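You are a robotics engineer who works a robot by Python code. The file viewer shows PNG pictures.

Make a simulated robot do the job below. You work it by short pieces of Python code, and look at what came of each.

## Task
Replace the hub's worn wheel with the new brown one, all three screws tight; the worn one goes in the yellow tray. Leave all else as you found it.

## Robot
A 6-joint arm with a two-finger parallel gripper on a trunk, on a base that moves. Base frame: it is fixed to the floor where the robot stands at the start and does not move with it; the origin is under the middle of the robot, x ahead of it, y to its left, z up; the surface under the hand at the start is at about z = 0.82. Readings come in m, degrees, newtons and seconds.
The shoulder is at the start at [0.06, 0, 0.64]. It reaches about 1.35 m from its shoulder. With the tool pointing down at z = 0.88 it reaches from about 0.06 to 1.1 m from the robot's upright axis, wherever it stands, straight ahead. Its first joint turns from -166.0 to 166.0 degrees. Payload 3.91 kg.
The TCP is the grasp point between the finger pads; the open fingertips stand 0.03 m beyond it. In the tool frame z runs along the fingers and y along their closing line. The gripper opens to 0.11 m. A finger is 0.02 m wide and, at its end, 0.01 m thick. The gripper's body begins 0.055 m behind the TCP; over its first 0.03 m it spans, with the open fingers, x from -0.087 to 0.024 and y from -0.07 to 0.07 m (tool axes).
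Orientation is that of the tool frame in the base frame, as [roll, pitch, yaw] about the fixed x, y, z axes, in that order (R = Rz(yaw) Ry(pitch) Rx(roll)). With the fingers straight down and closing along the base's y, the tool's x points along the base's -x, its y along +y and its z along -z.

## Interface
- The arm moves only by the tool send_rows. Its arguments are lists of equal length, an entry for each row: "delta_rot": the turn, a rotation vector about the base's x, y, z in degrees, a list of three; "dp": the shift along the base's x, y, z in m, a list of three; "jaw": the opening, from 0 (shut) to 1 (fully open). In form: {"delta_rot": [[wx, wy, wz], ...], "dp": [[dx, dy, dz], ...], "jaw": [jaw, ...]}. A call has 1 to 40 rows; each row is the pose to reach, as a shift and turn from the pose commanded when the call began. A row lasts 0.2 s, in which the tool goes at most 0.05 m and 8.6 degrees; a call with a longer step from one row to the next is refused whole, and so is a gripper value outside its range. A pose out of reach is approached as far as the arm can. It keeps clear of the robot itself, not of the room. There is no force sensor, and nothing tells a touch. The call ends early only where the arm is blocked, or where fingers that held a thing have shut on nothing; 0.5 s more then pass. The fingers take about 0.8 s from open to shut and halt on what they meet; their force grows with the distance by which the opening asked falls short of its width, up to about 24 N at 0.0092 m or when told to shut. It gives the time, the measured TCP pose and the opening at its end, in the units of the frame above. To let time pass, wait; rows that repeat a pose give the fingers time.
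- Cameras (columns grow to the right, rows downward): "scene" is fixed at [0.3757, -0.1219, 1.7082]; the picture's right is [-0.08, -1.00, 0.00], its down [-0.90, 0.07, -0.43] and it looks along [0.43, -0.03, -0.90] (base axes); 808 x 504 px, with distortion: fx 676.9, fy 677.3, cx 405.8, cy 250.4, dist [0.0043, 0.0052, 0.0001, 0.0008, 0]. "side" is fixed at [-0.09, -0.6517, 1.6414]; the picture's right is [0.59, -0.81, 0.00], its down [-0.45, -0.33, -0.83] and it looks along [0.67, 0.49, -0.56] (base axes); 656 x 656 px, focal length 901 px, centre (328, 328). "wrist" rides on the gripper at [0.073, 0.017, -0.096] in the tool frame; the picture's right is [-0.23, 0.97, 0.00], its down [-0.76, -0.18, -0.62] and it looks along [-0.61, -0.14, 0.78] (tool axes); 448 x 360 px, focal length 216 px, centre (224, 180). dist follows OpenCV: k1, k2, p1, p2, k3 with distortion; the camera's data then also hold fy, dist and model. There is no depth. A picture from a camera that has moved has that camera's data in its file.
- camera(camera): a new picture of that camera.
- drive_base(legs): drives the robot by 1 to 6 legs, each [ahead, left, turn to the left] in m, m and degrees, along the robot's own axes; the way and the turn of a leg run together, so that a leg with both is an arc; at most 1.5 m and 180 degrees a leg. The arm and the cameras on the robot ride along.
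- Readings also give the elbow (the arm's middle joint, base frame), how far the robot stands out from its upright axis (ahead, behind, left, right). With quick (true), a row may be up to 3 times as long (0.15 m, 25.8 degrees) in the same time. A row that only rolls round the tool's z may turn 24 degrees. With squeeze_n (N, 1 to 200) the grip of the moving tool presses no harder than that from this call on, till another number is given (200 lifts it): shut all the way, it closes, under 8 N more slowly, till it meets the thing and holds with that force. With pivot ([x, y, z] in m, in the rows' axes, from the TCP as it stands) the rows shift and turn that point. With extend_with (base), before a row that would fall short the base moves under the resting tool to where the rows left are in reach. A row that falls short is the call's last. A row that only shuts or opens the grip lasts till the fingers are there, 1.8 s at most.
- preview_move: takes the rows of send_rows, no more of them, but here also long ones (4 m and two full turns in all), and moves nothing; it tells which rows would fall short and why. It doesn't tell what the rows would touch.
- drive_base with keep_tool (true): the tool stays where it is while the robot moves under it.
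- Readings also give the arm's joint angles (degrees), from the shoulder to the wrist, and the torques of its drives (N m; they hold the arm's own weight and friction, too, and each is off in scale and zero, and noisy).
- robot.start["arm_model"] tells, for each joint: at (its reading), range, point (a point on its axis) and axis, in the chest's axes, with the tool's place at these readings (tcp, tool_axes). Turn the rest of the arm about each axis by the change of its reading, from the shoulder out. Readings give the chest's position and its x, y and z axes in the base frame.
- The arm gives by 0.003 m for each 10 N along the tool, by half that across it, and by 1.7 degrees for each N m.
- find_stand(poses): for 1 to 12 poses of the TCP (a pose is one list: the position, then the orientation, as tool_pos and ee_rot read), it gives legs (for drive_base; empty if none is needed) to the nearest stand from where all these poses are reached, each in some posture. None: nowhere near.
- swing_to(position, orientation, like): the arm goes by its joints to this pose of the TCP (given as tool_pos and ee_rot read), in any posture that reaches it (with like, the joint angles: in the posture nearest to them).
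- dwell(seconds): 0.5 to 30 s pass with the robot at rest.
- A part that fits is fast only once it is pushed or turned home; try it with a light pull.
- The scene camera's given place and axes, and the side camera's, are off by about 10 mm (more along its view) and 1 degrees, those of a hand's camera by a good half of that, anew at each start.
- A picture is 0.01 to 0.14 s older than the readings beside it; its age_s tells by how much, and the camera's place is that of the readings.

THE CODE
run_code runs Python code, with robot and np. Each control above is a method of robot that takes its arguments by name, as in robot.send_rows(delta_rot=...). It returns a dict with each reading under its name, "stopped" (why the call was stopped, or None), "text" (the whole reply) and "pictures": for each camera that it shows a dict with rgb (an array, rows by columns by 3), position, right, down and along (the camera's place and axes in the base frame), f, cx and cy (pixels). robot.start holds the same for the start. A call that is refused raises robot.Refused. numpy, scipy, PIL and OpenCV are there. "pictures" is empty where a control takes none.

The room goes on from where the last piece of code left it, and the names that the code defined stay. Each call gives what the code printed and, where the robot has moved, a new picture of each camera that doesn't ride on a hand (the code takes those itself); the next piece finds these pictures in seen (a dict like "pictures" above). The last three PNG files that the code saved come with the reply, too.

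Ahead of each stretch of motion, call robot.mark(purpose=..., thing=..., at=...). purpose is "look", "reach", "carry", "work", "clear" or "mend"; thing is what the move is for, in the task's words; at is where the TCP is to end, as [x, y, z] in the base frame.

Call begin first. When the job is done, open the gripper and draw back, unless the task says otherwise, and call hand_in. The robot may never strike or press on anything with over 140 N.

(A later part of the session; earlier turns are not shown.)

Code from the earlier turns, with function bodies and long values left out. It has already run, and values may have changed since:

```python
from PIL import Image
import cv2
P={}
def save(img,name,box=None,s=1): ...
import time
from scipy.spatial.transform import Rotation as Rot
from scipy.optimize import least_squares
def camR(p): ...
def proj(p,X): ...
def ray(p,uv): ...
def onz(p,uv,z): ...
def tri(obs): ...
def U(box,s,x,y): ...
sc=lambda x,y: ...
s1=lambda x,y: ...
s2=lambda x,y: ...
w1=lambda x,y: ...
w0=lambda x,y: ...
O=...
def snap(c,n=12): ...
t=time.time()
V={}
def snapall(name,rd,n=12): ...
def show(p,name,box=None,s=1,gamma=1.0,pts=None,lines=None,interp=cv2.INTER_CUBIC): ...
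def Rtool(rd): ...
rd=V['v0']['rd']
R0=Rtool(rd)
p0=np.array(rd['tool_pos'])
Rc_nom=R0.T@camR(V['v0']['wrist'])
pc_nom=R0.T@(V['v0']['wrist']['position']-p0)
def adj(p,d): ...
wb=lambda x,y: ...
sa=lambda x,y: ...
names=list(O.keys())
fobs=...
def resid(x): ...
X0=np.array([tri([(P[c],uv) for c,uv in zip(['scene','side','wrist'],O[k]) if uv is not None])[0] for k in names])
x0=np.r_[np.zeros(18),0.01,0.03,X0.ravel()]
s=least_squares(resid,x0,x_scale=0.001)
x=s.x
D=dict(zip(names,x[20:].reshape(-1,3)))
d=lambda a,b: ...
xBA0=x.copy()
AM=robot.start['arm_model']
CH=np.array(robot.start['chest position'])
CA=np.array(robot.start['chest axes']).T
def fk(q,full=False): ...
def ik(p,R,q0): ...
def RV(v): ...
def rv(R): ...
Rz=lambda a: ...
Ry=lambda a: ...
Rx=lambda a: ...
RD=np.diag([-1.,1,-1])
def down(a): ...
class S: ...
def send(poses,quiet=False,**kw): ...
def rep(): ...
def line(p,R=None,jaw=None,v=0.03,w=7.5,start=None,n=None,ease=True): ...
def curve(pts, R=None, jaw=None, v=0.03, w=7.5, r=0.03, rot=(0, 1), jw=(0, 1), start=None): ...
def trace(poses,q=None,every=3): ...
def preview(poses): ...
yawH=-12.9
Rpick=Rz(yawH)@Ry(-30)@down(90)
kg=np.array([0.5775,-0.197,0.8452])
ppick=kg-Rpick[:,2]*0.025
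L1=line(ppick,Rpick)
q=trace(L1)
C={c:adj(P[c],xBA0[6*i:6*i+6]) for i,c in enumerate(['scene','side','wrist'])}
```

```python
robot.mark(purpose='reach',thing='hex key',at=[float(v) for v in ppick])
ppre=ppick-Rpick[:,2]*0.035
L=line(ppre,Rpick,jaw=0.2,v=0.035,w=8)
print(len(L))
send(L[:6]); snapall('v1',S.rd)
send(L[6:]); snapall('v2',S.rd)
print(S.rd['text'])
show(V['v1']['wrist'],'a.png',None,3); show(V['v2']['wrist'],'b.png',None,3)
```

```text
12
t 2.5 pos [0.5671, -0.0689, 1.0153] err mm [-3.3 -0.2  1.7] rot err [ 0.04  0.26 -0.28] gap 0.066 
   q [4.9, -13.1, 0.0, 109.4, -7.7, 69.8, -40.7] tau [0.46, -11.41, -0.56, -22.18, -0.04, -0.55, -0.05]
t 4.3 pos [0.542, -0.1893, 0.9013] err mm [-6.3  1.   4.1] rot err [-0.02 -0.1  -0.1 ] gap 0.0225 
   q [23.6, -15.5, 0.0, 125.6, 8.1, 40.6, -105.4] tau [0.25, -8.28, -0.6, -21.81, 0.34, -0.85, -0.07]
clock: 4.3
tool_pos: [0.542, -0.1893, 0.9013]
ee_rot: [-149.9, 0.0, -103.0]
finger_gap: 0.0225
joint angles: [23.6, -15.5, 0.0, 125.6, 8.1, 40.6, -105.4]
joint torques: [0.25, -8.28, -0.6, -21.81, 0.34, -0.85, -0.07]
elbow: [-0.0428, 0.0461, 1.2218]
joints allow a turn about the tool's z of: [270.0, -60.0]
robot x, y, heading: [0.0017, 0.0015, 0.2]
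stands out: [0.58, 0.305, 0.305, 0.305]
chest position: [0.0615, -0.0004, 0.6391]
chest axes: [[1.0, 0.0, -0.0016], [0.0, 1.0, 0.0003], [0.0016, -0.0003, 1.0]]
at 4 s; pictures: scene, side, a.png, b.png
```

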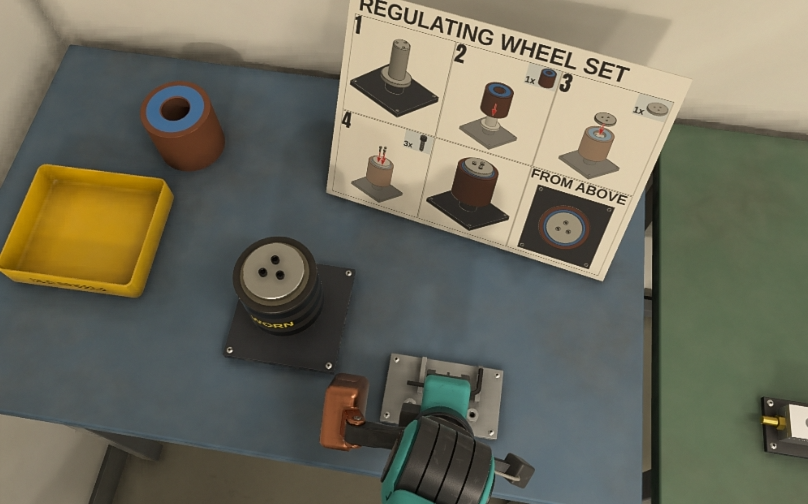

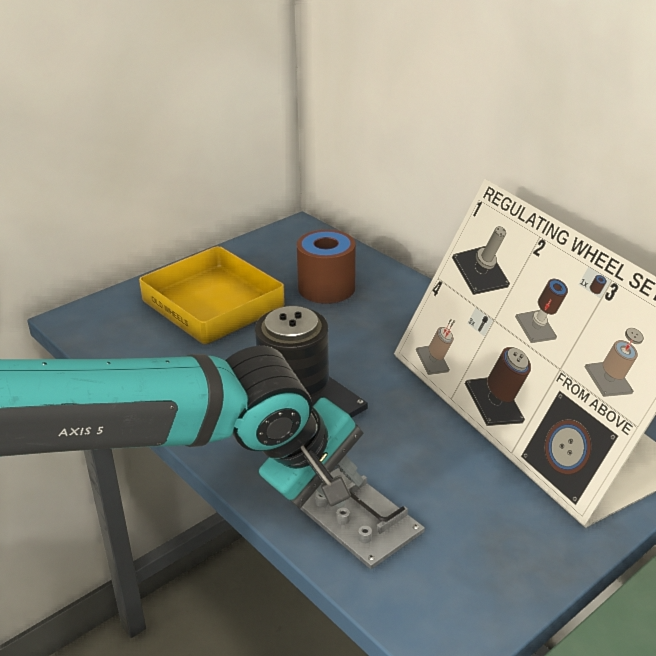

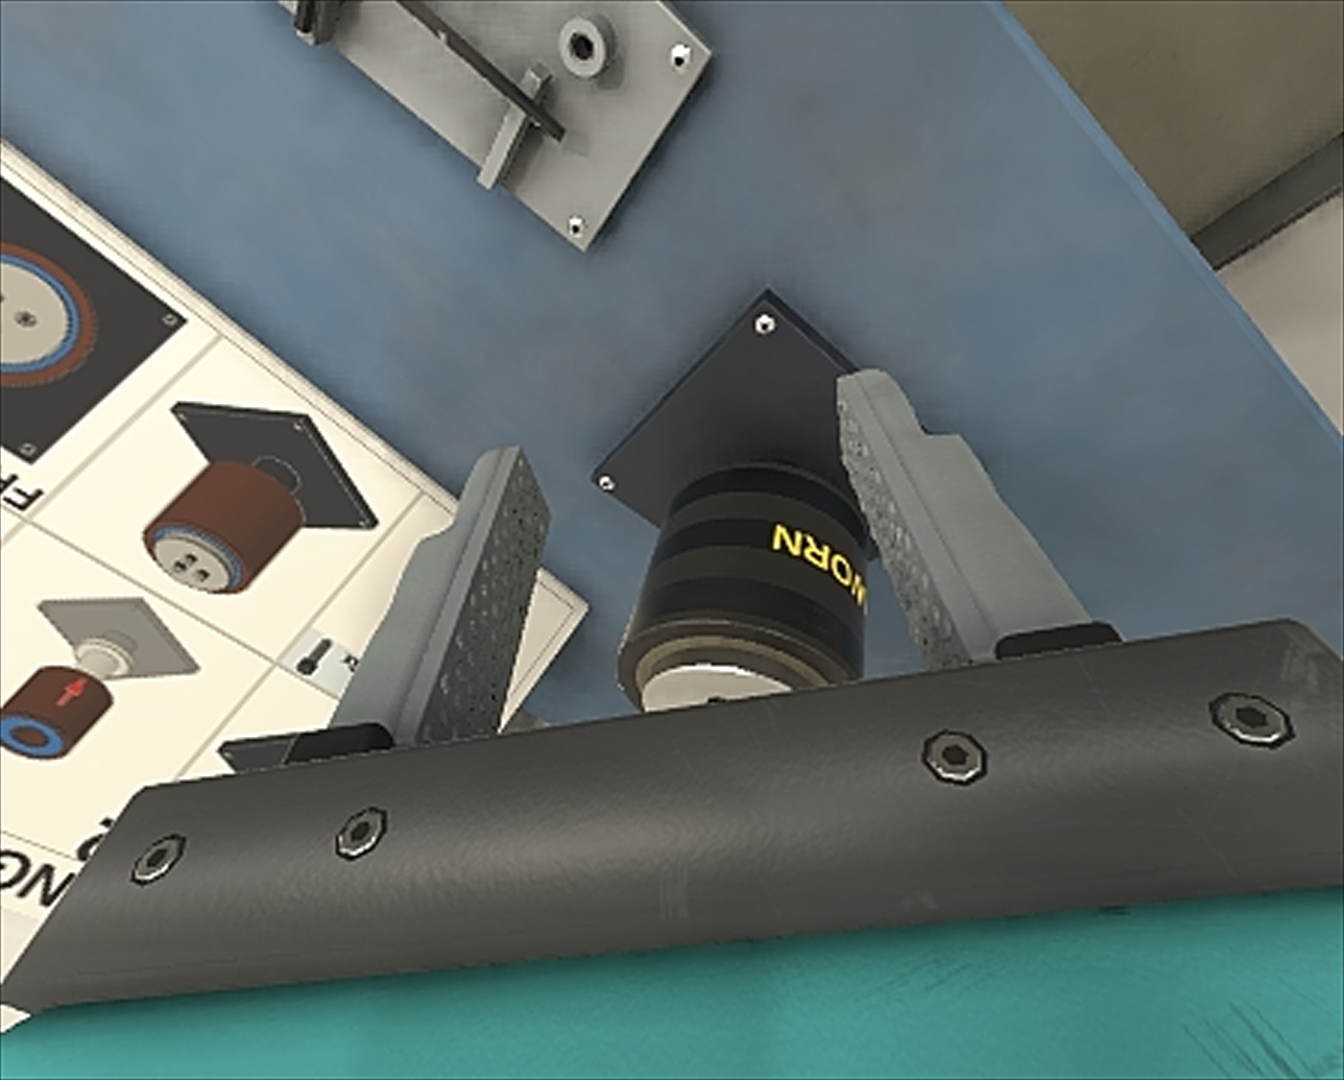

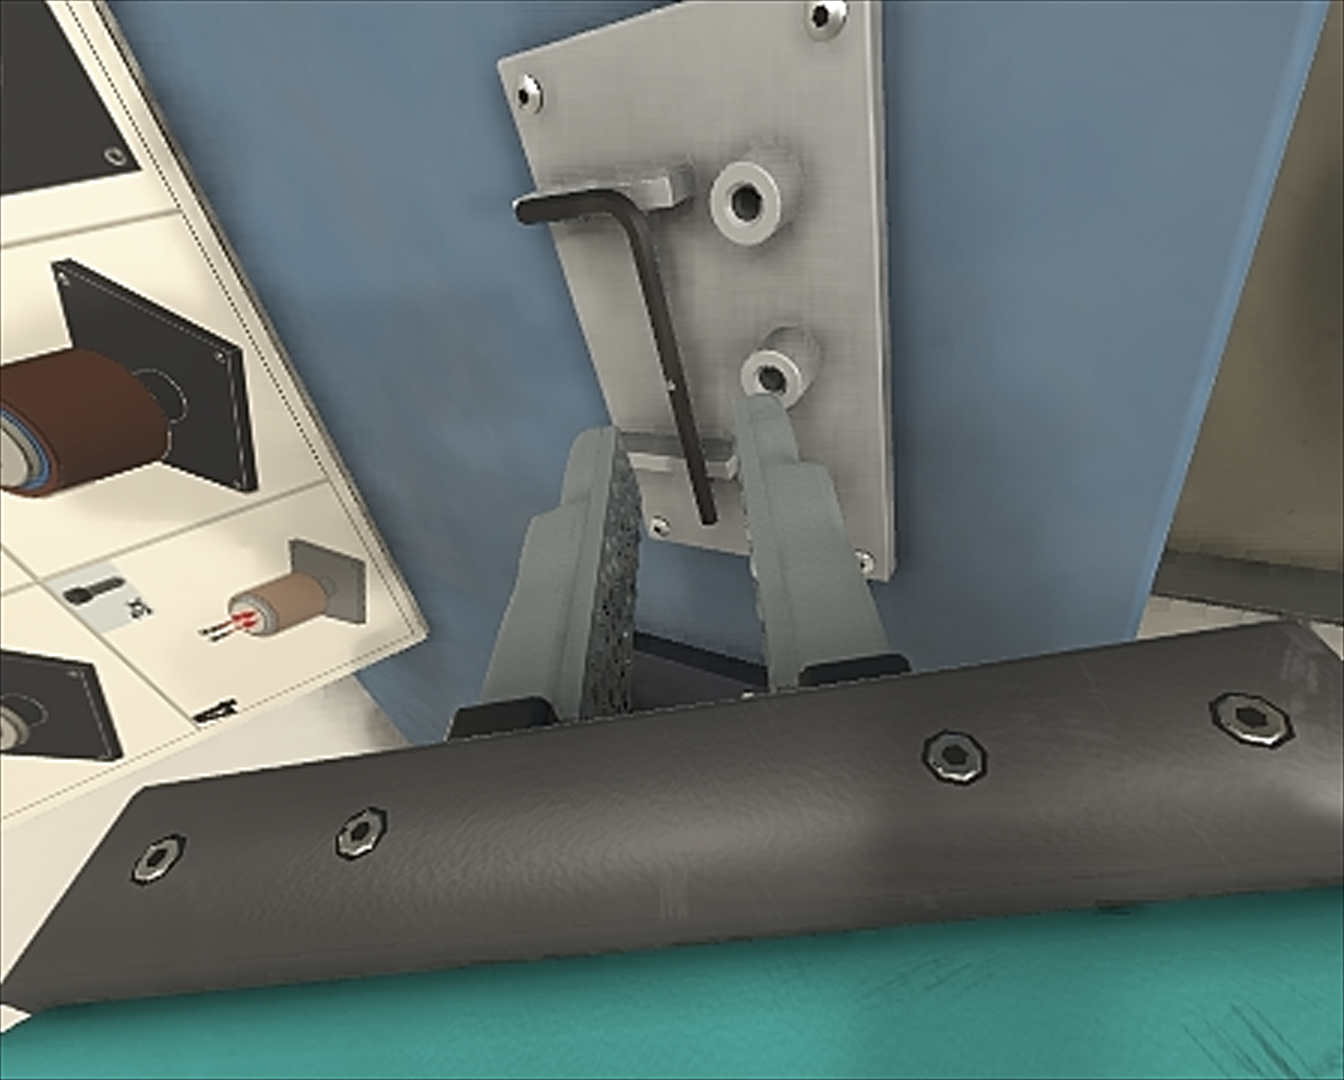

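```python
show(V['v2']['wrist'],'a.png',(160,0,310,110),9,gamma=0.7); show(V['v2']['wrist'],'b.png',(170,100,310,205),9,gamma=0.7); show(V['v1']['wrist'],'c.png',(85,0,305,185),6,gamma=0.7)
for k in V:
    rd=V[k]['rd']; R=Rtool(rd); print(k,rd['chest position'],rd['chest axes'][0],R.T@(V[k]['wrist']['position']-rd['tool_pos']),rv((R.T@camR(V[k]['wrist']))@Rc_nom.T),fk(rd['joint angles'])[0]-rd['tool_pos'], V[k]['scene']['position'],V[k]['side']['position'])
```

```text
v0 [0.0617, 0.0005, 0.6399] [1.0, 0.0, -0.0025] [ 0.0739  0.0171 -0.0964] [0. 0. 0.] [-0.0036  0.0011  0.0023] [ 0.3757 -0.1219  1.7082] [-0.09   -0.6517  1.6414]
v1 [0.0613, 0.0003, 0.64] [1.0, 0.0, -0.0019] [ 0.0737  0.016  -0.0954] [-0.0893 -0.2911 -0.0964] [-0.002   0.0002  0.0018] [ 0.3757 -0.1219  1.7082] [-0.09   -0.6517  1.6414]
v2 [0.0615, -0.0004, 0.6391] [1.0, 0.0, -0.0016] [ 0.0742  0.0162 -0.0951] [-0.1545 -0.0627 -0.0527] [-0.0009  0.0002  0.0007] [ 0.3757 -0.1219  1.7082] [-0.09   -0.6517  1.6414]
at 4 s; pictures: a.png, b.png, c.png
```

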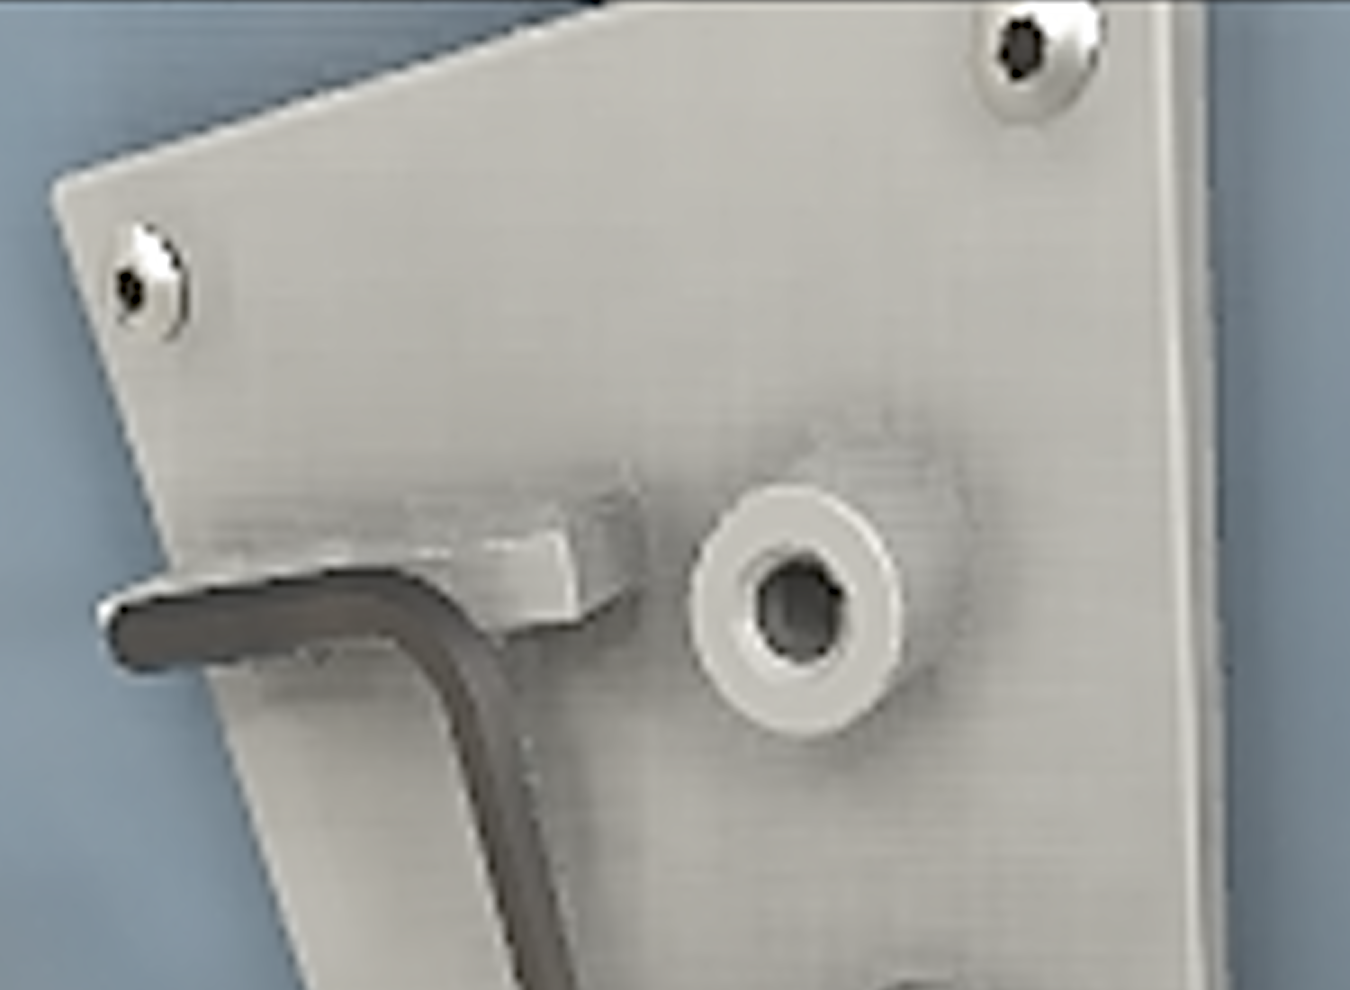

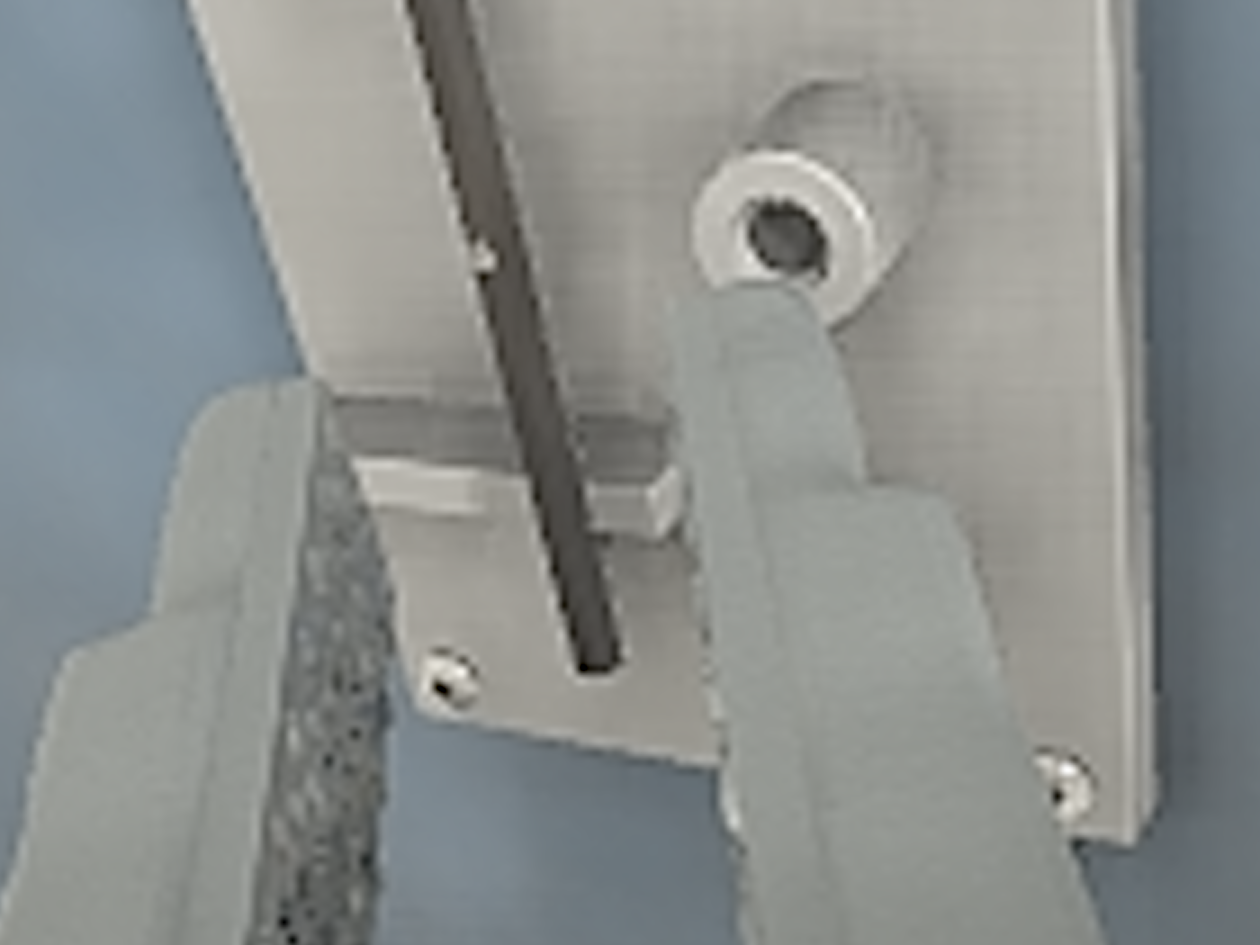

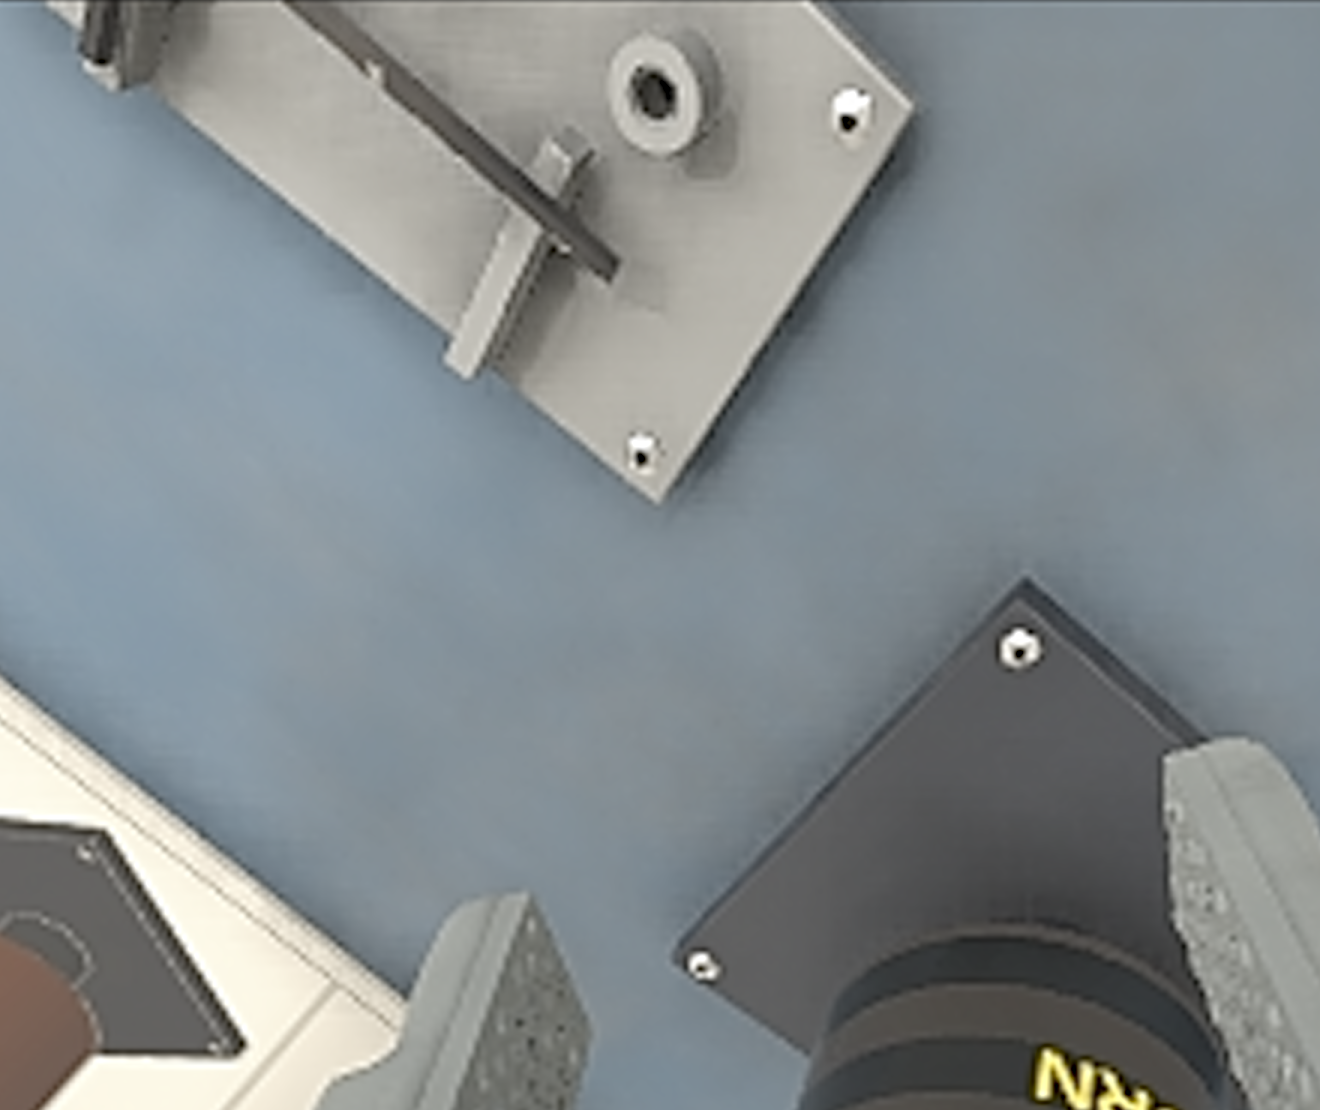

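```python
def stretch(p,lo,hi):
    q=dict(p); q['img']=(p['img']-lo)*255/(hi-lo); return q
V['v2']['wrist']=snap('wrist',40)
show(stretch(V['v2']['wrist'],10,110),'a.png',(165,50,245,185),9)
show(stretch(V['v1']['wrist'],10,130),'b.png',(90,0,200,65),12)
show(stretch(V['v0']['side'],10,180),'c.png',(322,468,417,535),14)
g=V['v2']['wrist']['img'].mean(2)
for r in (85,90,95,100,110,120): print(r,np.round(g[r,208:230]).astype(int))
for c in (178,184,190): print(c,np.round(g[60:78,c]).astype(int))
```

```text
85 [120 121 131  65  48  53  60  71  67  63  68  84  82  88  92  91  96 107 117 121 124 127]
90 [130 131 134 145  96  41  51  50  67  62  58  80  89  92  97  95  97 103 117 123 127 129]
95 [135 135 134 138 143 147  35  50  50  63  61  59  52  95 102  97  93  98 108 117 120 124]
100 [140 139 138 139 137 139 163  34  50  52  61  62  61  51 111 101  98 104 109 114 121 124]
110 [146 145 145 144 142 140 139 141 147 126  36  51  55  65  63  56  83 102 102 104 107 108]
120 [143 142 142 141 141 140 138 138 137 137 135 153  34  53  58  56  56  53  70 109 100  99]
178 [150 116  87  98 153 182  27  44  44  50  49  49  48  50  63 110 103 103]
184 [116 123 146 150 174  25  42  43  53  50  48  49  52  43 124 107 111 112]
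190 [118 132 139 162  21  39  41  50  50  49  49  49  53  80  84  93  91  89]
at 4 s; pictures: a.png, b.png, c.png
```

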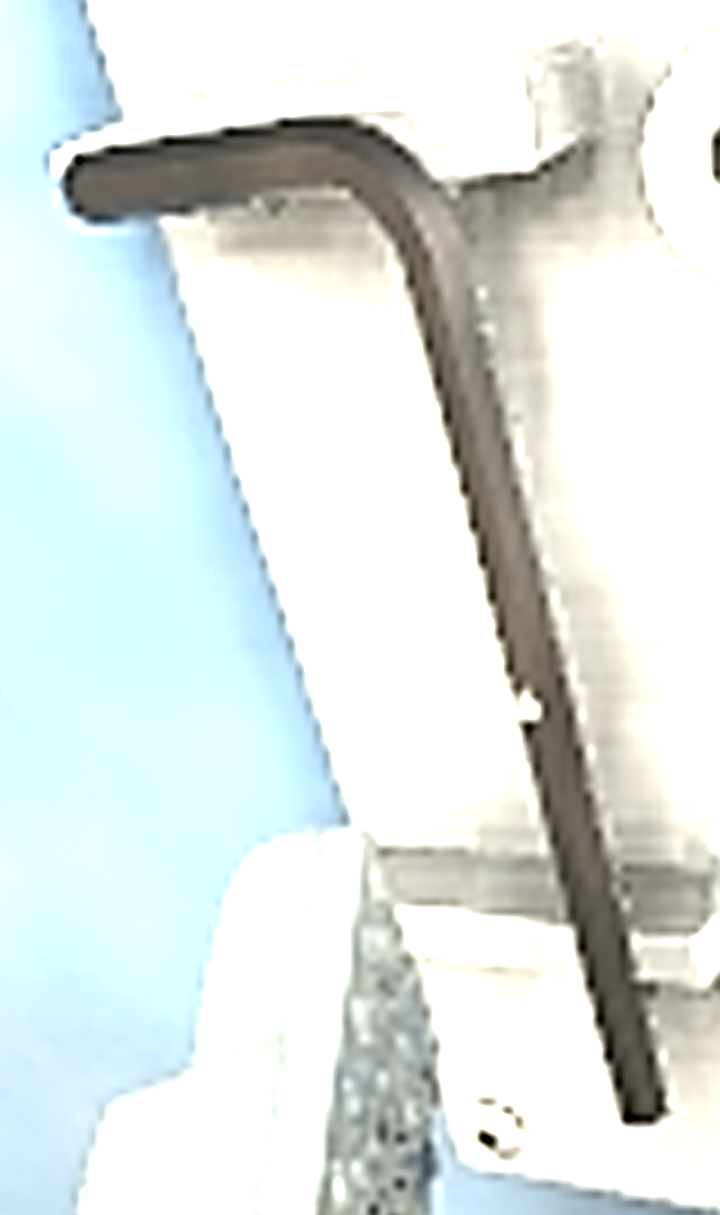

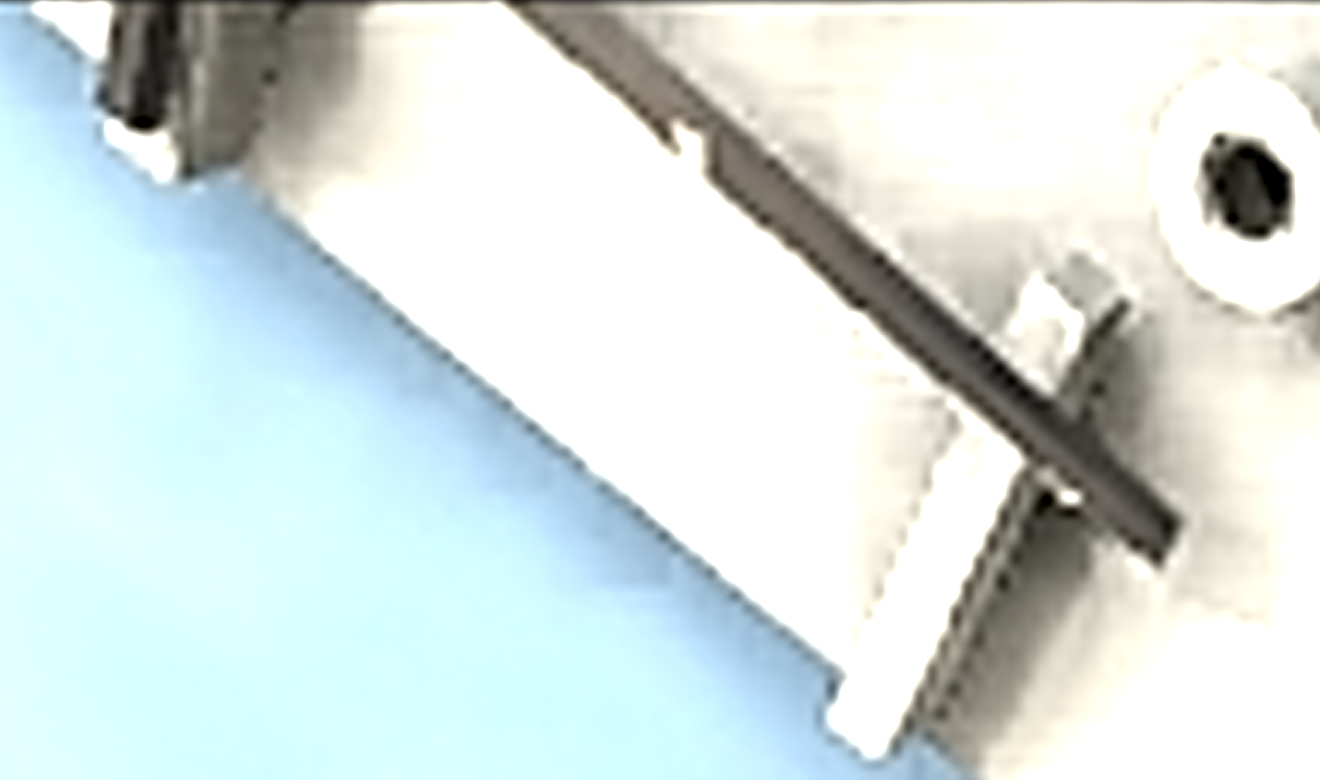

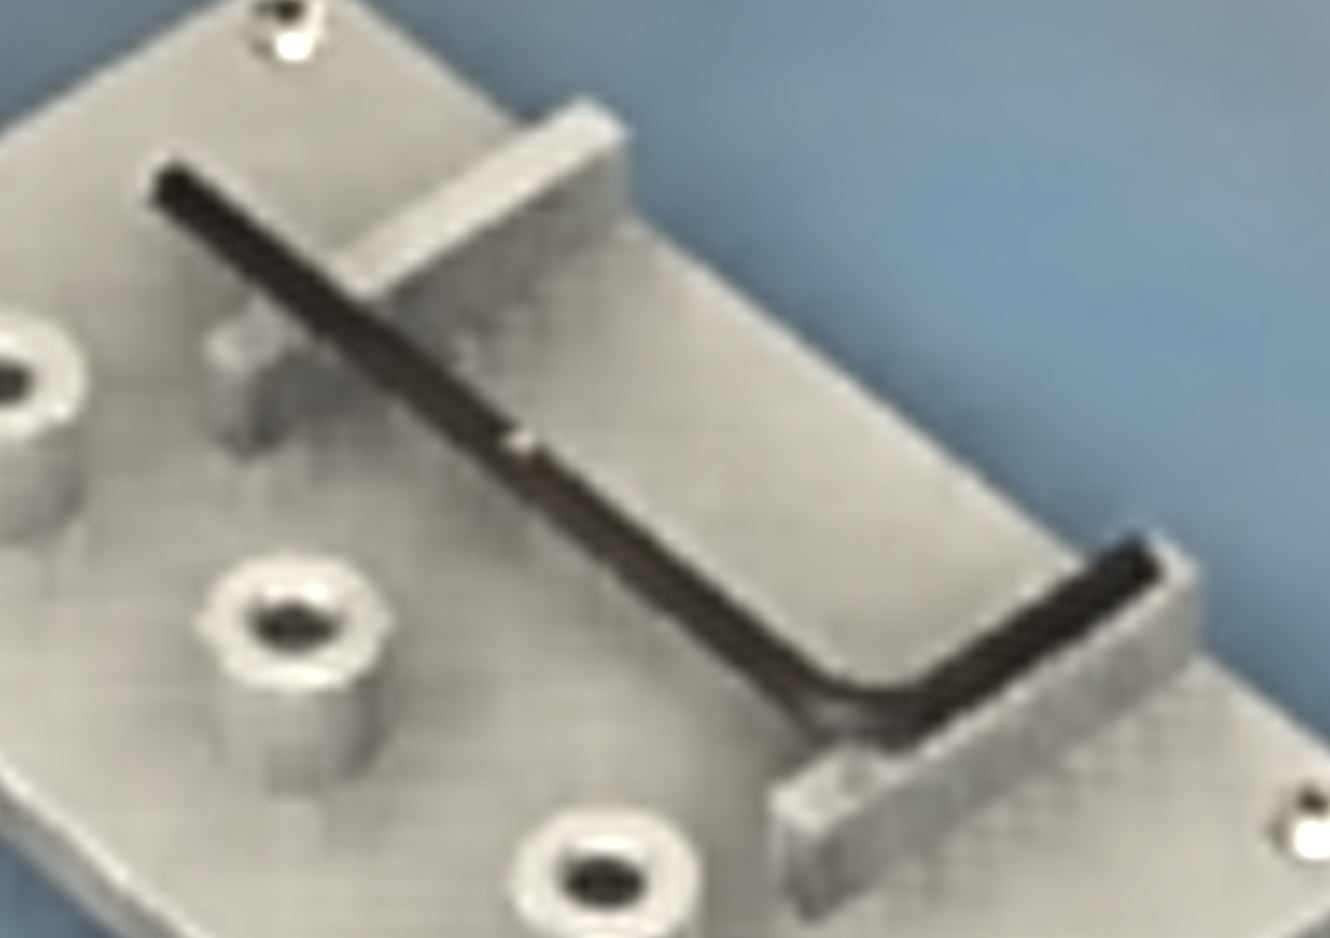

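```python
# mean nominal mount
pc_nom=np.mean([Rtool(V[k]['rd']).T@(V[k]['wrist']['position']-V[k]['rd']['tool_pos']) for k in V],0)
Rc_nom=Rot.from_matrix([Rtool(V[k]['rd']).T@camR(V[k]['wrist']) for k in V]).mean().as_matrix()
print(pc_nom,Rc_nom.T)
az=np.arctan2(-Rc_nom[0,0],Rc_nom[1,0]); el=np.arccos(Rc_nom[2,2]); print(np.degrees([az,el]))
pc_nom=np.array([0.0731,0.0169,-0.0958])
def hand(w):
    R=camR(w)@Rc_nom.T; return w['position']-R@pc_nom,R
a2=lambda x,y:U((160,0),9,x,y); b2=lambda x,y:U((170,100),9,x,y); c1=lambda x,y:U((85,0),6,x,y); f3=lambda x,y:U((0,0),3,x,y)
PO=[]
for k,v in O.items():
    for c,uv in zip(['scene','side','v0'],v):
        if uv is not None: PO.append((k,c,uv))
PO+=[('h3','v2',a2(800,609)),('h2','v2',b2(786,237)),('pFR','v2',a2(50,186)),('pFL','v2',b2(421,717)),('pNL','v2',b2(1136,845)),('ktip','v2',b2(601,664)),
('h1','v1',c1(654,94)),('pNL','v1',c1(912,106)),('pFL','v1',c1(659,505)),('ktip','v1',c1(615,272)),('bNR','v1',c1(1020,595)),('bFR','v1',c1(673,958)),
('poL','scene',np.array([327,191.5])),('poL','side',np.array([395,353.5])),('poL','v0',wb(561,505)),('poL','v1',f3(589,602)),('poL','v2',f3(428,637))]
pn=sorted(set(k for k,c,uv in PO))
FO=[('v0','v0',(1,1),wb(1082,88)),('v0','v0',(-1,1),wb(1082,238)),('v0','v0',(1,-1),wb(213,275)),('v0','v0',(-1,-1),wb(274,387)),
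('side','v0',(1,1),sa(337,868)),('side','v0',(-1,1),sa(396,836)),('scene','v0',(1,-1),sc(196,437)),
('v1','v1',(1,1),c1(1163,755)),('v1','v1',(1,-1),c1(529,892)),('v1','v1',(-1,-1),c1(594,1032)),('v2','v2',(1,-1),b2(320,376)),('v2','v2',(1,1),b2(668,296))]
def camof(c,x,mode):
    if c=='scene': return adj(V['v0'][c],x[0:6])
    if c=='side': return adj(V['v0'][c],x[6:12])
    w=dict(V[c]['wrist'])
    if mode=='rd':
        R=Rtool(V[c]['rd']); w['position']=V[c]['rd']['tool_pos']+R@pc_nom; w['right'],w['down'],w['along']=(R@Rc_nom).T
    return adj(w,x[12:18])
def resid(x,mode):
    cams={c:camof(c,x,mode) for c in ['scene','side','v0','v1','v2']}
    hw,tz=x[18:20]; Dd=dict(zip(pn,x[20:].reshape(-1,3))); r=[]
    for k,c,uv in PO: r+=list((proj(cams[c],Dd[k])[0]-uv)/(0.4 if k!='poL' else .8))
    for c,v,(sx,sy),uv in FO:
        p,R=hand(V[v]['wrist']) if mode=='cam' else (V[v]['rd']['tool_pos'],Rtool(V[v]['rd']))
        r+=list((proj(cams[c],p+R@np.array([sx*hw,sy*V[v]['rd']['finger_gap']/2,tz]))[0]-uv)/0.6)
    r+=list(x[0:3]/0.008)+list(x[3:6]/0.012)+list(x[6:9]/0.008)+list(x[9:12]/0.012)+list(x[12:15]/0.005)+list(x[15:18]/0.007)+[(hw-0.01)/0.002,(tz-0.03)/0.001]
    for grp in (['h1','h2','h3'],['pNL','pNR','pFL','pFR'],['sL','sR','sF'],['bNL','bNR','bFR']):
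        r+=[(Dd[g][2]-Dd[grp[0]][2])/0.0002 for g in grp[1:]]
    return np.array(r)
D['poL']=np.array([0.8867,-0.0515,0.828])
for mode in ('rd','cam'):
    s=least_squares(resid,np.r_[xBA0[:20],np.array([D[k] for k in pn]).ravel()],x_scale=0.001,args=(mode,)); x=s.x
    print(mode,s.cost,x[:18].reshape(3,6),x[18:20])
D=dict(zip(pn,x[20:].reshape(-1,3))); xBA1=x.copy()
for k in D: print(k,D[k])
print(d('sL','sR'),d('sR','sF'),d('sL','sF'),d('h1','h2'),d('h2','h3'),d('pNL','pNR'),d('pNL','pFL'),d('bNL','bNR'))
print(np.round(s.fun,1))
```

```text
[ 0.0739  0.0164 -0.0956] [[-0.2263  0.9741 -0.0007]
 [-0.7612 -0.1773 -0.6238]
 [-0.6077 -0.1406  0.7816]]
[13.0772 38.5925]
rd 41.338325835591846 [[ 0.0095  0.0051  0.0077 -0.0091 -0.0012 -0.0109]
 [-0.0031 -0.0079  0.0041 -0.0022 -0.0031  0.0126]
 [-0.0019 -0.0004  0.0064  0.0046 -0.0046  0.0035]] [0.0097 0.03  ]
cam 41.114237275414155 [[ 0.0127  0.0071  0.0045 -0.0054 -0.0056 -0.0157]
 [ 0.0032 -0.0063 -0.0006 -0.0006 -0.0084  0.0095]
 [-0.0031 -0.0006  0.006   0.002   0.004   0.0011]] [0.0098 0.0297]
bFR [ 0.7575 -0.0884  0.8287]
bNL [0.6444 0.0899 0.8287]
bNR [ 0.6119 -0.0557  0.8287]
h1 [ 0.5614 -0.1524  0.8396]
h2 [ 0.5522 -0.1915  0.8396]
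h3 [ 0.5433 -0.2306  0.8396]
kshort [ 0.6019 -0.248   0.8409]
ktip [ 0.5893 -0.1506  0.8413]
pFL [ 0.6341 -0.1329  0.826 ]
pFR [ 0.6008 -0.2793  0.8259]
pNL [ 0.5472 -0.1137  0.8259]
pNR [ 0.5145 -0.2592  0.8259]
poL [ 0.8899 -0.0495  0.8215]
sF [ 0.7117 -0.0023  0.974 ]
sL [0.6962 0.0119 0.974 ]
sR [ 0.6917 -0.0083  0.974 ]
0.020661296317112186 0.020815116250484062 0.020954257098239483 0.04021420800438104 0.040089325138981 0.1491579280662719 0.08897286445631658 0.14917754342091968
[-0.3 -1.   0.5 -0.   0.5  0.2  0.5 -0.1  0.5  0.6 -0.1 -0.1  0.3 -0.2  0.2  0.5 -0.4 -0.4 -0.9 -1.4  0.5  0.9 -0.9 -0.4  0.9 -0.2 -0.6 -0.1  0.4
  0.  -0.4  0.5  0.3 -0.7  0.3 -0.1 -1.   0.7  0.4 -0.5 -1.2  0.9 -0.6 -1.1  0.3  0.2  0.7 -0.2  1.  -0.1 -1.2 -0.3  0.5  0.2  0.6 -0.2 -0.6  0.2
  0.4  0.2  0.6 -0.1 -0.8  0.   0.2  0.5  1.   0.  -0.5 -0.1  0.9  0.1 -0.4  0.9  0.5  0.  -0.   0.8 -0.9  1.3  0.3  0.3 -0.2  2.1 -0.   0.1 -0.1
 -0.2 -0.1  0.5  0.1  0.7 -0.3 -0.2  0.1 -0.4 -0.8 -0.7 -0.3  0.4  0.5 -1.1  0.6 -0.6  0.3 -1.2  0.5 -0.6  0.  -0.2 -0.2 -0.  -0.   0.5  0.   0.6
  0.   0.1 -0.2  2.   0.1 -0.6  0.6  0.7 -1.2 -1.4 -0.9 -0.3 -0.2  0.8 -0.  -0.6  0.6 -1.1 -0.5  0.7 -0.4  0.4  1.4 -0.9  0.5  0.3  2.2 -1.  -2.8
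  1.3  1.6  0.9  0.6 -0.4 -0.5 -1.3  0.4 -0.8 -0.1 -0.1 -0.7  0.8 -0.6 -0.1  1.2  0.3  0.6  0.2 -0.1 -0.3 -0.1 -0.1 -0.3  0.4 -0.1 -0.1  0.   0.
 -0.1]
at 4 s; pictures: none, as the robot has not moved
```

```python
from scipy import ndimage as ndi
from scipy.sparse import lil_matrix
PR={}; PM={}
def par(k,v,sig,mean=None):
    v=np.atleast_1d(np.array(v,float)); PM[k]=v.copy(); PR[k]=(v.copy() if mean is None else np.zeros_like(v)+mean,np.zeros_like(v)+sig)
par('scene',xBA1[0:6],[.008]*3+[.012]*3,0); par('side',xBA1[6:12],[.008]*3+[.012]*3,0); par('wrist',xBA1[12:18],[.005]*3+[.007]*3,0)
par('z0',0.82,0.003); par('H',[0.574,-0.1963,np.radians(-12.7)],0.02); par('hp',[0.045,0.075,0.006,0.0008],[.001,.001,.001,.0004])
par('boss',[-0.0225,0,0.04,0.021,0.009,0.0034,0.001],[.002,.001,.0003,.002,.001,.001,.0005])
par('G',[0.701,0.0007,np.radians(-12.7)],0.02); par('gp',[0.075,0.075,0.010,0.0008],[.001,.001,.002,.0004])
par('fin',[0.01,0.03,0.0],[.001,.0007,.0007]); par('cap',[0.70,0.0004,0.967,0.031,0.001],[.005,.005,.005,.002,.0005])
par('tab',[0.49,np.radians(-12.7)],0.05)
par('kd',[0.0925,0.0345,0.005,0.008],[.003,.003,.0005,.002])
par('K0',[0.569,-0.241,0.841,0,0,np.radians(-12.7)],[.01]*3+[.1]*3)
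def rotv(v): return cv2.Rodrigues(np.array(v,float))[0]
def addview(k):
    v=V[k]; p1,R1=hand(v['wrist']); R2=Rtool(v['rd']); p2=np.array(v['rd']['tool_pos'])
    v['p']=(p1+p2)/2; v['R']=Rot.from_matrix([R1,R2]).mean().as_matrix(); v['gap']=v['rd']['finger_gap']
    par('d'+k,np.zeros(6),[.0004]*3+[np.radians(.09)]*3)
def hp(k,M=PM): d=M['d'+k]; return V[k]['p']+d[:3],rotv(d[3:])@V[k]['R']
CR={c:camR(P[c]) for c in ['scene','side']}
def cam(k,c,M=PM):
    d=M[c]
    if c=='wrist': p,R=hp(k,M); o=p+R@pc_nom; R=R@Rc_nom
    else: o,R=P[c]['position'],CR[c]
    return o+R@d[:3],R@rotv(d[3:]),P[c]
def pj(cm,X):
    o,R,p=cm; c=(np.atleast_2d(X)-o)@R; z=np.maximum(c[:,2],1e-3); x=c[:,0]/z; y=c[:,1]/z
    if 'dist' in p:
        k1,k2,p1,p2,k3=p['dist']; r2=x*x+y*y; d=1+k1*r2+k2*r2*r2
        x,y=x*d+2*p1*x*y+p2*(r2+2*x*x), y*d+p1*(r2+2*y*y)+2*p2*x*y
    return np.stack([p['f']*x+p['cx'],p.get('fy',p['f'])*y+p['cy']],1)
def cdict(k,c):
    o,R,p=cam(k,c); q=dict(V[k][c]); q['position']=o; q['right'],q['down'],q['along']=R.T; return q
EZ=np.array([0,0,1.])
def cross(a,b): return np.stack([a[...,1]*b[...,2]-a[...,2]*b[...,1],a[...,2]*b[...,0]-a[...,0]*b[...,2],a[...,0]*b[...,1]-a[...,1]*b[...,0]],-1)
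def unit(a): return a/np.linalg.norm(a,axis=-1,keepdims=True)
def seg(A,B,n): return A+(B-A)*((np.arange(n)+.5)/n)[:,None]
def circ(c,r,n=32,R=None):
    t=np.arange(n)*2*np.pi/n; X=np.stack([np.cos(t),np.sin(t),0*t],1)*r
    return c+(X if R is None else X@R.T)
def torus(c,r,b,o,n=40,up=1,R=None):
    # outline of a rounded rim, and which of it is an outline
    e=circ(np.zeros(3),1,n,R); ez=EZ if R is None else R[:,2]; X=c+e*(r-b)-up*ez*b; T=cross(ez,e); N=unit(cross(T,X-o)); N*=np.sign((N*(e+up*ez)).sum(1))[:,None]
    f=((o-X)*e).sum(1); top=((o-c)@ez)*up>0
    return X+N*b,(f<0) if top else (f>0)
def plate(F,dm,z0,o):
    R=rotv([0,0,F[2]]); c=np.array([F[0],F[1],z0]); a,b,h,r=dm; out=[]
    for e,t,l,w in ((R[:,0],R[:,1],a,b),(-R[:,0],R[:,1],a,b),(R[:,1],R[:,0],b,a),(-R[:,1],R[:,0],b,a)):
        f=(o-c)@e-l; top=f<0; m=c+e*(l-r)+EZ*((h-r) if top else r); N=unit(cross(t,m-o)); N*=np.sign(N@e)
        out.append((seg(m-t*(w-.003),m+t*(w-.003),24)+N*r,np.full(24,abs(f)>0.005),1 if top else .4))
    return out
def hole(i,M=PM):
    F=M['H']; b=M['boss']; return np.array([F[0],F[1],M['z0'][0]+b[3]])+rotv([0,0,F[2]])@np.array([b[0],b[1]+(2-i)*b[2],0])
def f_hplate(M,k,o): return plate(M['H'],M['hp'],M['z0'][0],o)
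def f_gplate(M,k,o): return plate(M['G'],M['gp'],M['z0'][0],o)
def f_boss(ids=(1,2,3),inner=True,outer=True):
    def f(M,k,o):
        b=M['boss']; out=[]
        for i in ids:
            c=hole(i,M)
            if inner: out.append((circ(c-EZ*b[6],b[5],20),None,1))
            if outer: X,m=torus(c,b[4],0.0005,o,32); out.append((X,None,.6))
        return out
    return f
def f_tab(M,k,o):
    x,a=M['tab']; R=rotv([0,0,a]); c=np.array([x,0,M['z0'][0]-0.002]); return [(seg(c-R[:,1]*.45,c+R[:,1]*.3,50),None,.3)]
def f_fin(M,k,o):
    p,R=hp(k,M); hw,tz,dg=M['fin']; g=V[k]['gap']/2+dg; out=[]; W=lambda A,B,n:(p+seg(np.array(A),np.array(B),n)@R.T,None,1)
    for s in (-1,1):
        if s==-1 or g>0.024:
            out+=[W([hw*.85,s*g,tz],[-hw*.85,s*g,tz],10),W([-hw,s*g,tz-.003],[-hw,s*g,-.015],20),W([hw,s*g,tz-.003],[hw,s*g,-.02],20)]
        elif g<0.014: out+=[W([hw,s*g,tz-.003],[hw,s*g,-.02],20)]
        out+=[W([hw,s*(g+.001),tz],[hw,s*(g+.005),tz],4)]
    return out
def keyedges(p,R,kd,o,la=(0,1),sa_=(0,1),ends=(True,True)):
    # key frame: origin where the axes meet, x along the short arm, y along the long arm
    Ll,Ls,af,br=kd; rc=af/np.sqrt(3); ol=R.T@(o-p); out=[]; a=np.arange(6)*np.pi/3
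    for ax,oth,L,iv,n,en in ((1,0,Ll,la,40,ends[0]),(0,1,Ls,sa_,16,ends[1])):
        if iv is None: continue
        e=np.eye(3)[ax]; Vx=rc*(np.cos(a)[:,None]*np.eye(3)[oth]+np.sin(a)[:,None]*EZ); nn=unit(cross(e,ol)); i=np.argmax(Vx@nn)
        A=e*(br+(L-.001-br)*iv[0]); B=e*(br+(L-.001-br)*iv[1])
        for s in (1,-1): out.append((p+(seg(A,B,n)+s*Vx[i])@R.T,None,1))
        if en:
            w=unit(cross(nn,e)); w=w*np.sign(w@ol)*(1 if ol@e<L else -1); ts=np.linspace(-.5,.5,5); dirs=np.cos(ts)[:,None]*w+np.sin(ts)[:,None]*nn
            an=np.arctan2(dirs[:,2],dirs[:,oth]); rr=af/2/np.cos((an%(np.pi/3))-np.pi/6)
            out.append((p+(e*L+dirs*rr[:,None])@R.T,None,.7))
    return out
def f_key(name,inhand=False,**kw):
    def f(M,k,o):
        p,R=M[name][:3],rotv(M[name][3:])
        if inhand: a,B=hp(k,M); p,R=a+B@p,B@R
        return keyedges(p,R,M['kd'],o,**kw)
    return f
def f_cap(name='cap'):
    def f(M,k,o):
        c=M[name]; X,m=torus(c[:3],c[3],c[4],o,60); return [(X,m,1)]
    return f
def hitbox(o,X,lo,hi):
    d=X-o; d[np.abs(d)<1e-9]=1e-9; t1=(np.array(lo)-o)/d; t2=(np.array(hi)-o)/d
    a=np.minimum(t1,t2).max(1); b=np.maximum(t1,t2).min(1); return (a<b)&(b>0)&(a<1)
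def hitcyl(o,X,c,r,z1,z2):
    d=X-o; ta=(z2-o[2])/d[:,2]; tb=(z1-o[2])/d[:,2]; lo=np.clip(np.minimum(ta,tb),0,1); hi=np.clip(np.maximum(ta,tb),0,1)
    t=np.clip(((np.array(c[:2])-o[:2])*d[:,:2]).sum(1)/(d[:,:2]**2).sum(1),lo,hi)
    return (np.linalg.norm(o[:2]+d[:,:2]*t[:,None]-c[:2],axis=1)<r)&(hi>lo)
def occ_hand(k,c,o,X,m=0.0015):
    p,R=hp(k); ol=R.T@(o-p); Xl=(X-p)@R; g=V[k]['gap']/2; h=np.zeros(len(X),bool)
    bx=[([-.01-m,g-m,-.06],[.01+m,g+.011+m,.03+m]),([-.01-m,g-m,-.06],[.011+m,g+.016+m,.006]),([-.01-m,-g-.011-m,-.06],[.01+m,-g+m,.03+m]),([-.01-m,-g-.016-m,-.06],[.011+m,-g+m,.006]),([-.026,-.06,-.12],[.026,.06,-.053])]
    if c!='wrist': bx+=[([-.115,-.03,-.16],[0,.03,-.065]),([0,-.005,-.13],[.1,.04,-.085]),([-.055,-.06,-.27],[.055,.06,-.1])]
    for lo,hi in bx: h|=hitbox(ol,Xl.copy(),lo,hi)
    return h
OB={}
def observe(k,c,feats,rng=2.5,wheel=True,thr=5,hm=0.0015):
    cm=cam(k,c); o=cm[0]; img=V[k][c]['img']; Hh,Ww=img.shape[:2]; rec=[]
    if 'sm' not in V[k][c]: V[k][c]['sm']=cv2.GaussianBlur(img,(0,0),0.6)
    sm=V[k][c]['sm']; ts=np.arange(-rng-1,rng+1.01,0.125)
    for f in feats:
        Xs=[];Ns=[];Ok=[];Ws=[]
        for X,m,w in f(PM,k,o):
            q=pj(cm,X); T=unit(np.gradient(q,axis=0)+1e-12); Xs.append(X); Ns.append(np.stack([-T[:,1],T[:,0]],1)); Ok.append(np.ones(len(X),bool) if m is None else m)
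            Ws.append(w*np.sqrt(np.minimum(1,np.linalg.norm(np.gradient(q,axis=0),axis=1))))
        X=np.concatenate(Xs); N=np.concatenate(Ns); ok=np.concatenate(Ok).copy(); Wt=np.concatenate(Ws); q=pj(cm,X)
        ok&=(q[:,0]>4)&(q[:,0]<Ww-4)&(q[:,1]>4)&(q[:,1]<Hh-4)
        if f is not f_fin: ok&=~occ_hand(k,c,o,X,hm)
        if wheel and f in (f_gplate,f_hplate,f_tab): ok&=~hitcyl(o,X,PM['G'],0.05,0.83,0.97)
        T=np.stack([N[:,1],-N[:,0]],1); prof=0
        for a in (-.7,0,.7):
            Q=q[:,None]+N[:,None]*ts[None,:,None]+T[:,None]*a-.5
            prof=prof+np.stack([ndi.map_coordinates(sm[...,ch],[Q[...,1],Q[...,0]],order=1,mode='nearest') for ch in range(3)],-1)/3
        g=np.linalg.norm(ndi.gaussian_filter1d(prof,3,axis=1,order=1,mode='nearest'),axis=2)*8/1.73
        pk=(g[:,1:-1]>=g[:,:-2])&(g[:,1:-1]>g[:,2:])&(np.abs(ts[1:-1])<=rng); sc_=np.where(pk,g[:,1:-1]*np.exp(-.5*(ts[1:-1]/rng)**2),0)
        i=sc_.argmax(1)+1; ar=np.arange(len(q)); ok&=(sc_.max(1)>0)&(g[ar,i]>thr)
        den=g[ar,i-1]-2*g[ar,i]+g[ar,i+1]; t=ts[i]+0.125*0.5*(g[ar,i-1]-g[ar,i+1])/np.where(np.abs(den)<1e-9,-1,den)
        rec.append((f,ok,(q+N*t[:,None])[ok],N[ok],(Wt*np.minimum(1,g[ar,i]/15))[ok]))
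    OB[k,c]=rec
def vres(kc,M):
    cm=cam(kc[0],kc[1],M); out=[np.zeros(0)]
    for f,ok,m,N,w in OB[kc]:
        if ok.any():
            X=np.concatenate([a[0] for a in f(M,kc[0],cm[0])])[ok]; out.append(((pj(cm,X)-m)*N).sum(1)*w/0.3)
    return np.concatenate(out)
class Track(dict):
    def __getitem__(s,k): s.used.add(k); return dict.__getitem__(s,k)
EXTRA=[]
def solve(free=None,views=None,it=4,verbose=True):
    free=list(PM) if free is None else free; views=list(OB) if views is None else views
    off={}; n=0
    for k in free: off[k]=n; n+=len(PM[k])
    for _ in range(it):
        A=np.zeros((n,n)); b=np.zeros(n); allr=[]
        for fn,rob in [((lambda M,kc=kc:vres(kc,M)),True) for kc in views]+[(e,False) for e in EXTRA]:
            M=Track(PM); M.used=set(); r=fn(M); idx=[]; J=[]
            for k in [u for u in M.used if u in off]:
                for j in range(len(PM[k])):
                    M2=dict(PM); M2[k]=PM[k].copy(); M2[k][j]+=1e-7; J.append((fn(M2)-r)/1e-7); idx.append(off[k]+j)
            if rob: allr.append(r)
            if not idx or not len(r): continue
            J=np.array(J).T; w=1/(1+(r/1.5)**2)*0.4 if rob else np.ones(len(r)); w=w*(np.abs(J).max(1)<2e5)
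            A[np.ix_(idx,idx)]+=J.T@(J*w[:,None]); b[idx]-=J.T@(r*w)
        for k in free:
            m,sg=PR[k]; sl=np.arange(off[k],off[k]+len(m)); A[sl,sl]+=1/sg**2; b[sl]-=(PM[k]-m)/sg**2
        dx=np.linalg.solve(A,b)
        for k in free: PM[k]=PM[k]+dx[off[k]:off[k]+len(PM[k])]
    sd=np.sqrt(np.diag(np.linalg.inv(A))); r=np.concatenate(allr)
    if verbose:
        print('n',len(r),'med px',np.median(np.abs(r))*.3)
        for k in free:
            if verbose is True or k in verbose: print(k,np.round(PM[k]*1000,2),'+-',np.round(sd[off[k]:off[k]+len(PM[k])]*1000,2))
def overlay(k,c,name,box=None,s=3,gamma=0.7,extra=(),pts=True):
    cm=cam(k,c); lines=[];pp=[]
    for f,ok,m,N,w in OB.get((k,c),[]):
        pp+=list(m); i=0
        for X,_,_ in f(PM,k,cm[0]):
            q=pj(cm,X); o_=ok[i:i+len(X)]; i+=len(X); lines+=[q[j:j+2] for j in range(len(q)-1) if o_[j] and o_[j+1]]
    lines+=[pj(cm,X) for X in extra]
    return show(V[k][c],name,box,s,gamma,pp if pts else None,lines)
for k in V: addview(k)
FE={('v0','wrist'):[f_hplate,f_gplate,f_boss(),f_fin,f_key('K0'),f_cap()],('v1','wrist'):[f_hplate,f_gplate,f_boss(),f_fin,f_key('K0')],('v2','wrist'):[f_hplate,f_boss(),f_fin,f_key('K0')],
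('v0','scene'):[f_hplate,f_boss(outer=False),f_key('K0')],('v2','scene'):[f_gplate,f_cap()],('v0','side'):[f_hplate,f_gplate,f_boss(outer=False),f_key('K0',sa_=None),f_cap()]}
for rng in (3,2,1.5):
    for kc in FE: observe(*kc,FE[kc],rng)
    solve(verbose=rng==1.5)
overlay('v2','wrist','a.png',(150,0,320,240),5); overlay('v0','wrist','b.png',(20,40,380,260),4); overlay('v1','wrist','c.png',(80,0,380,260),4)
```

```text
n 1831 med px 0.1136207676277094
scene [11.61  9.29  3.87 -2.79 -2.43 -8.72] +- [3.33 4.07 1.55 4.55 3.67 1.94]
side [-2.41 -5.23 -8.82  1.88 -2.82 14.68] +- [3.06 3.95 3.06 3.05 2.52 2.25]
wrist [-2.25 -0.21  4.41  3.6  -1.44  1.89] +- [0.15 0.47 0.52 1.49 1.11 0.79]
z0 [822.89] +- [0.85]
H [ 573.1  -196.51 -230.33] +- [0.46 0.35 1.74]
hp [44.59 74.75  5.47  1.61] +- [0.15 0.17 0.54 0.37]
boss [-22.39  -0.16  40.    18.76   7.86   3.36   1.23] +- [0.14 0.11 0.09 0.47 0.06 0.04 0.18]
G [ 700.09   -0.11 -228.86] +- [0.64 0.42 3.46]
gp [75.35 74.99  9.39  0.33] +- [0.36 0.26 0.86 0.38]
fin [ 9.79 30.2   0.67] +- [0.04 0.62 0.05]
cap [700.82  -6.25 968.07  30.57   0.9 ] +- [0.82 0.8  1.18 0.85 0.5 ]
tab [ 490.   -221.66] +- [50. 50.]
kd [92.05 33.02  4.77  8.01] +- [0.31 0.35 0.05 2.  ]
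K0 [ 567.8  -241.11  841.73    7.43   -8.15 -224.18] +- [ 0.49  0.38  0.8   4.6  13.87  3.22]
dv0 [ 0.    0.09 -0.23  0.48 -0.43 -0.41] +- [0.36 0.36 0.37 1.09 1.34 1.17]
dv1 [-0.08  0.03  0.34 -0.04 -0.63  0.34] +- [0.31 0.31 0.34 1.29 1.35 1.27]
dv2 [ 0.11 -0.05 -0.17 -0.13 -0.29 -0.  ] +- [0.33 0.35 0.35 1.37 1.46 1.33]
at 4 s; pictures: a.png, b.png, c.png
```

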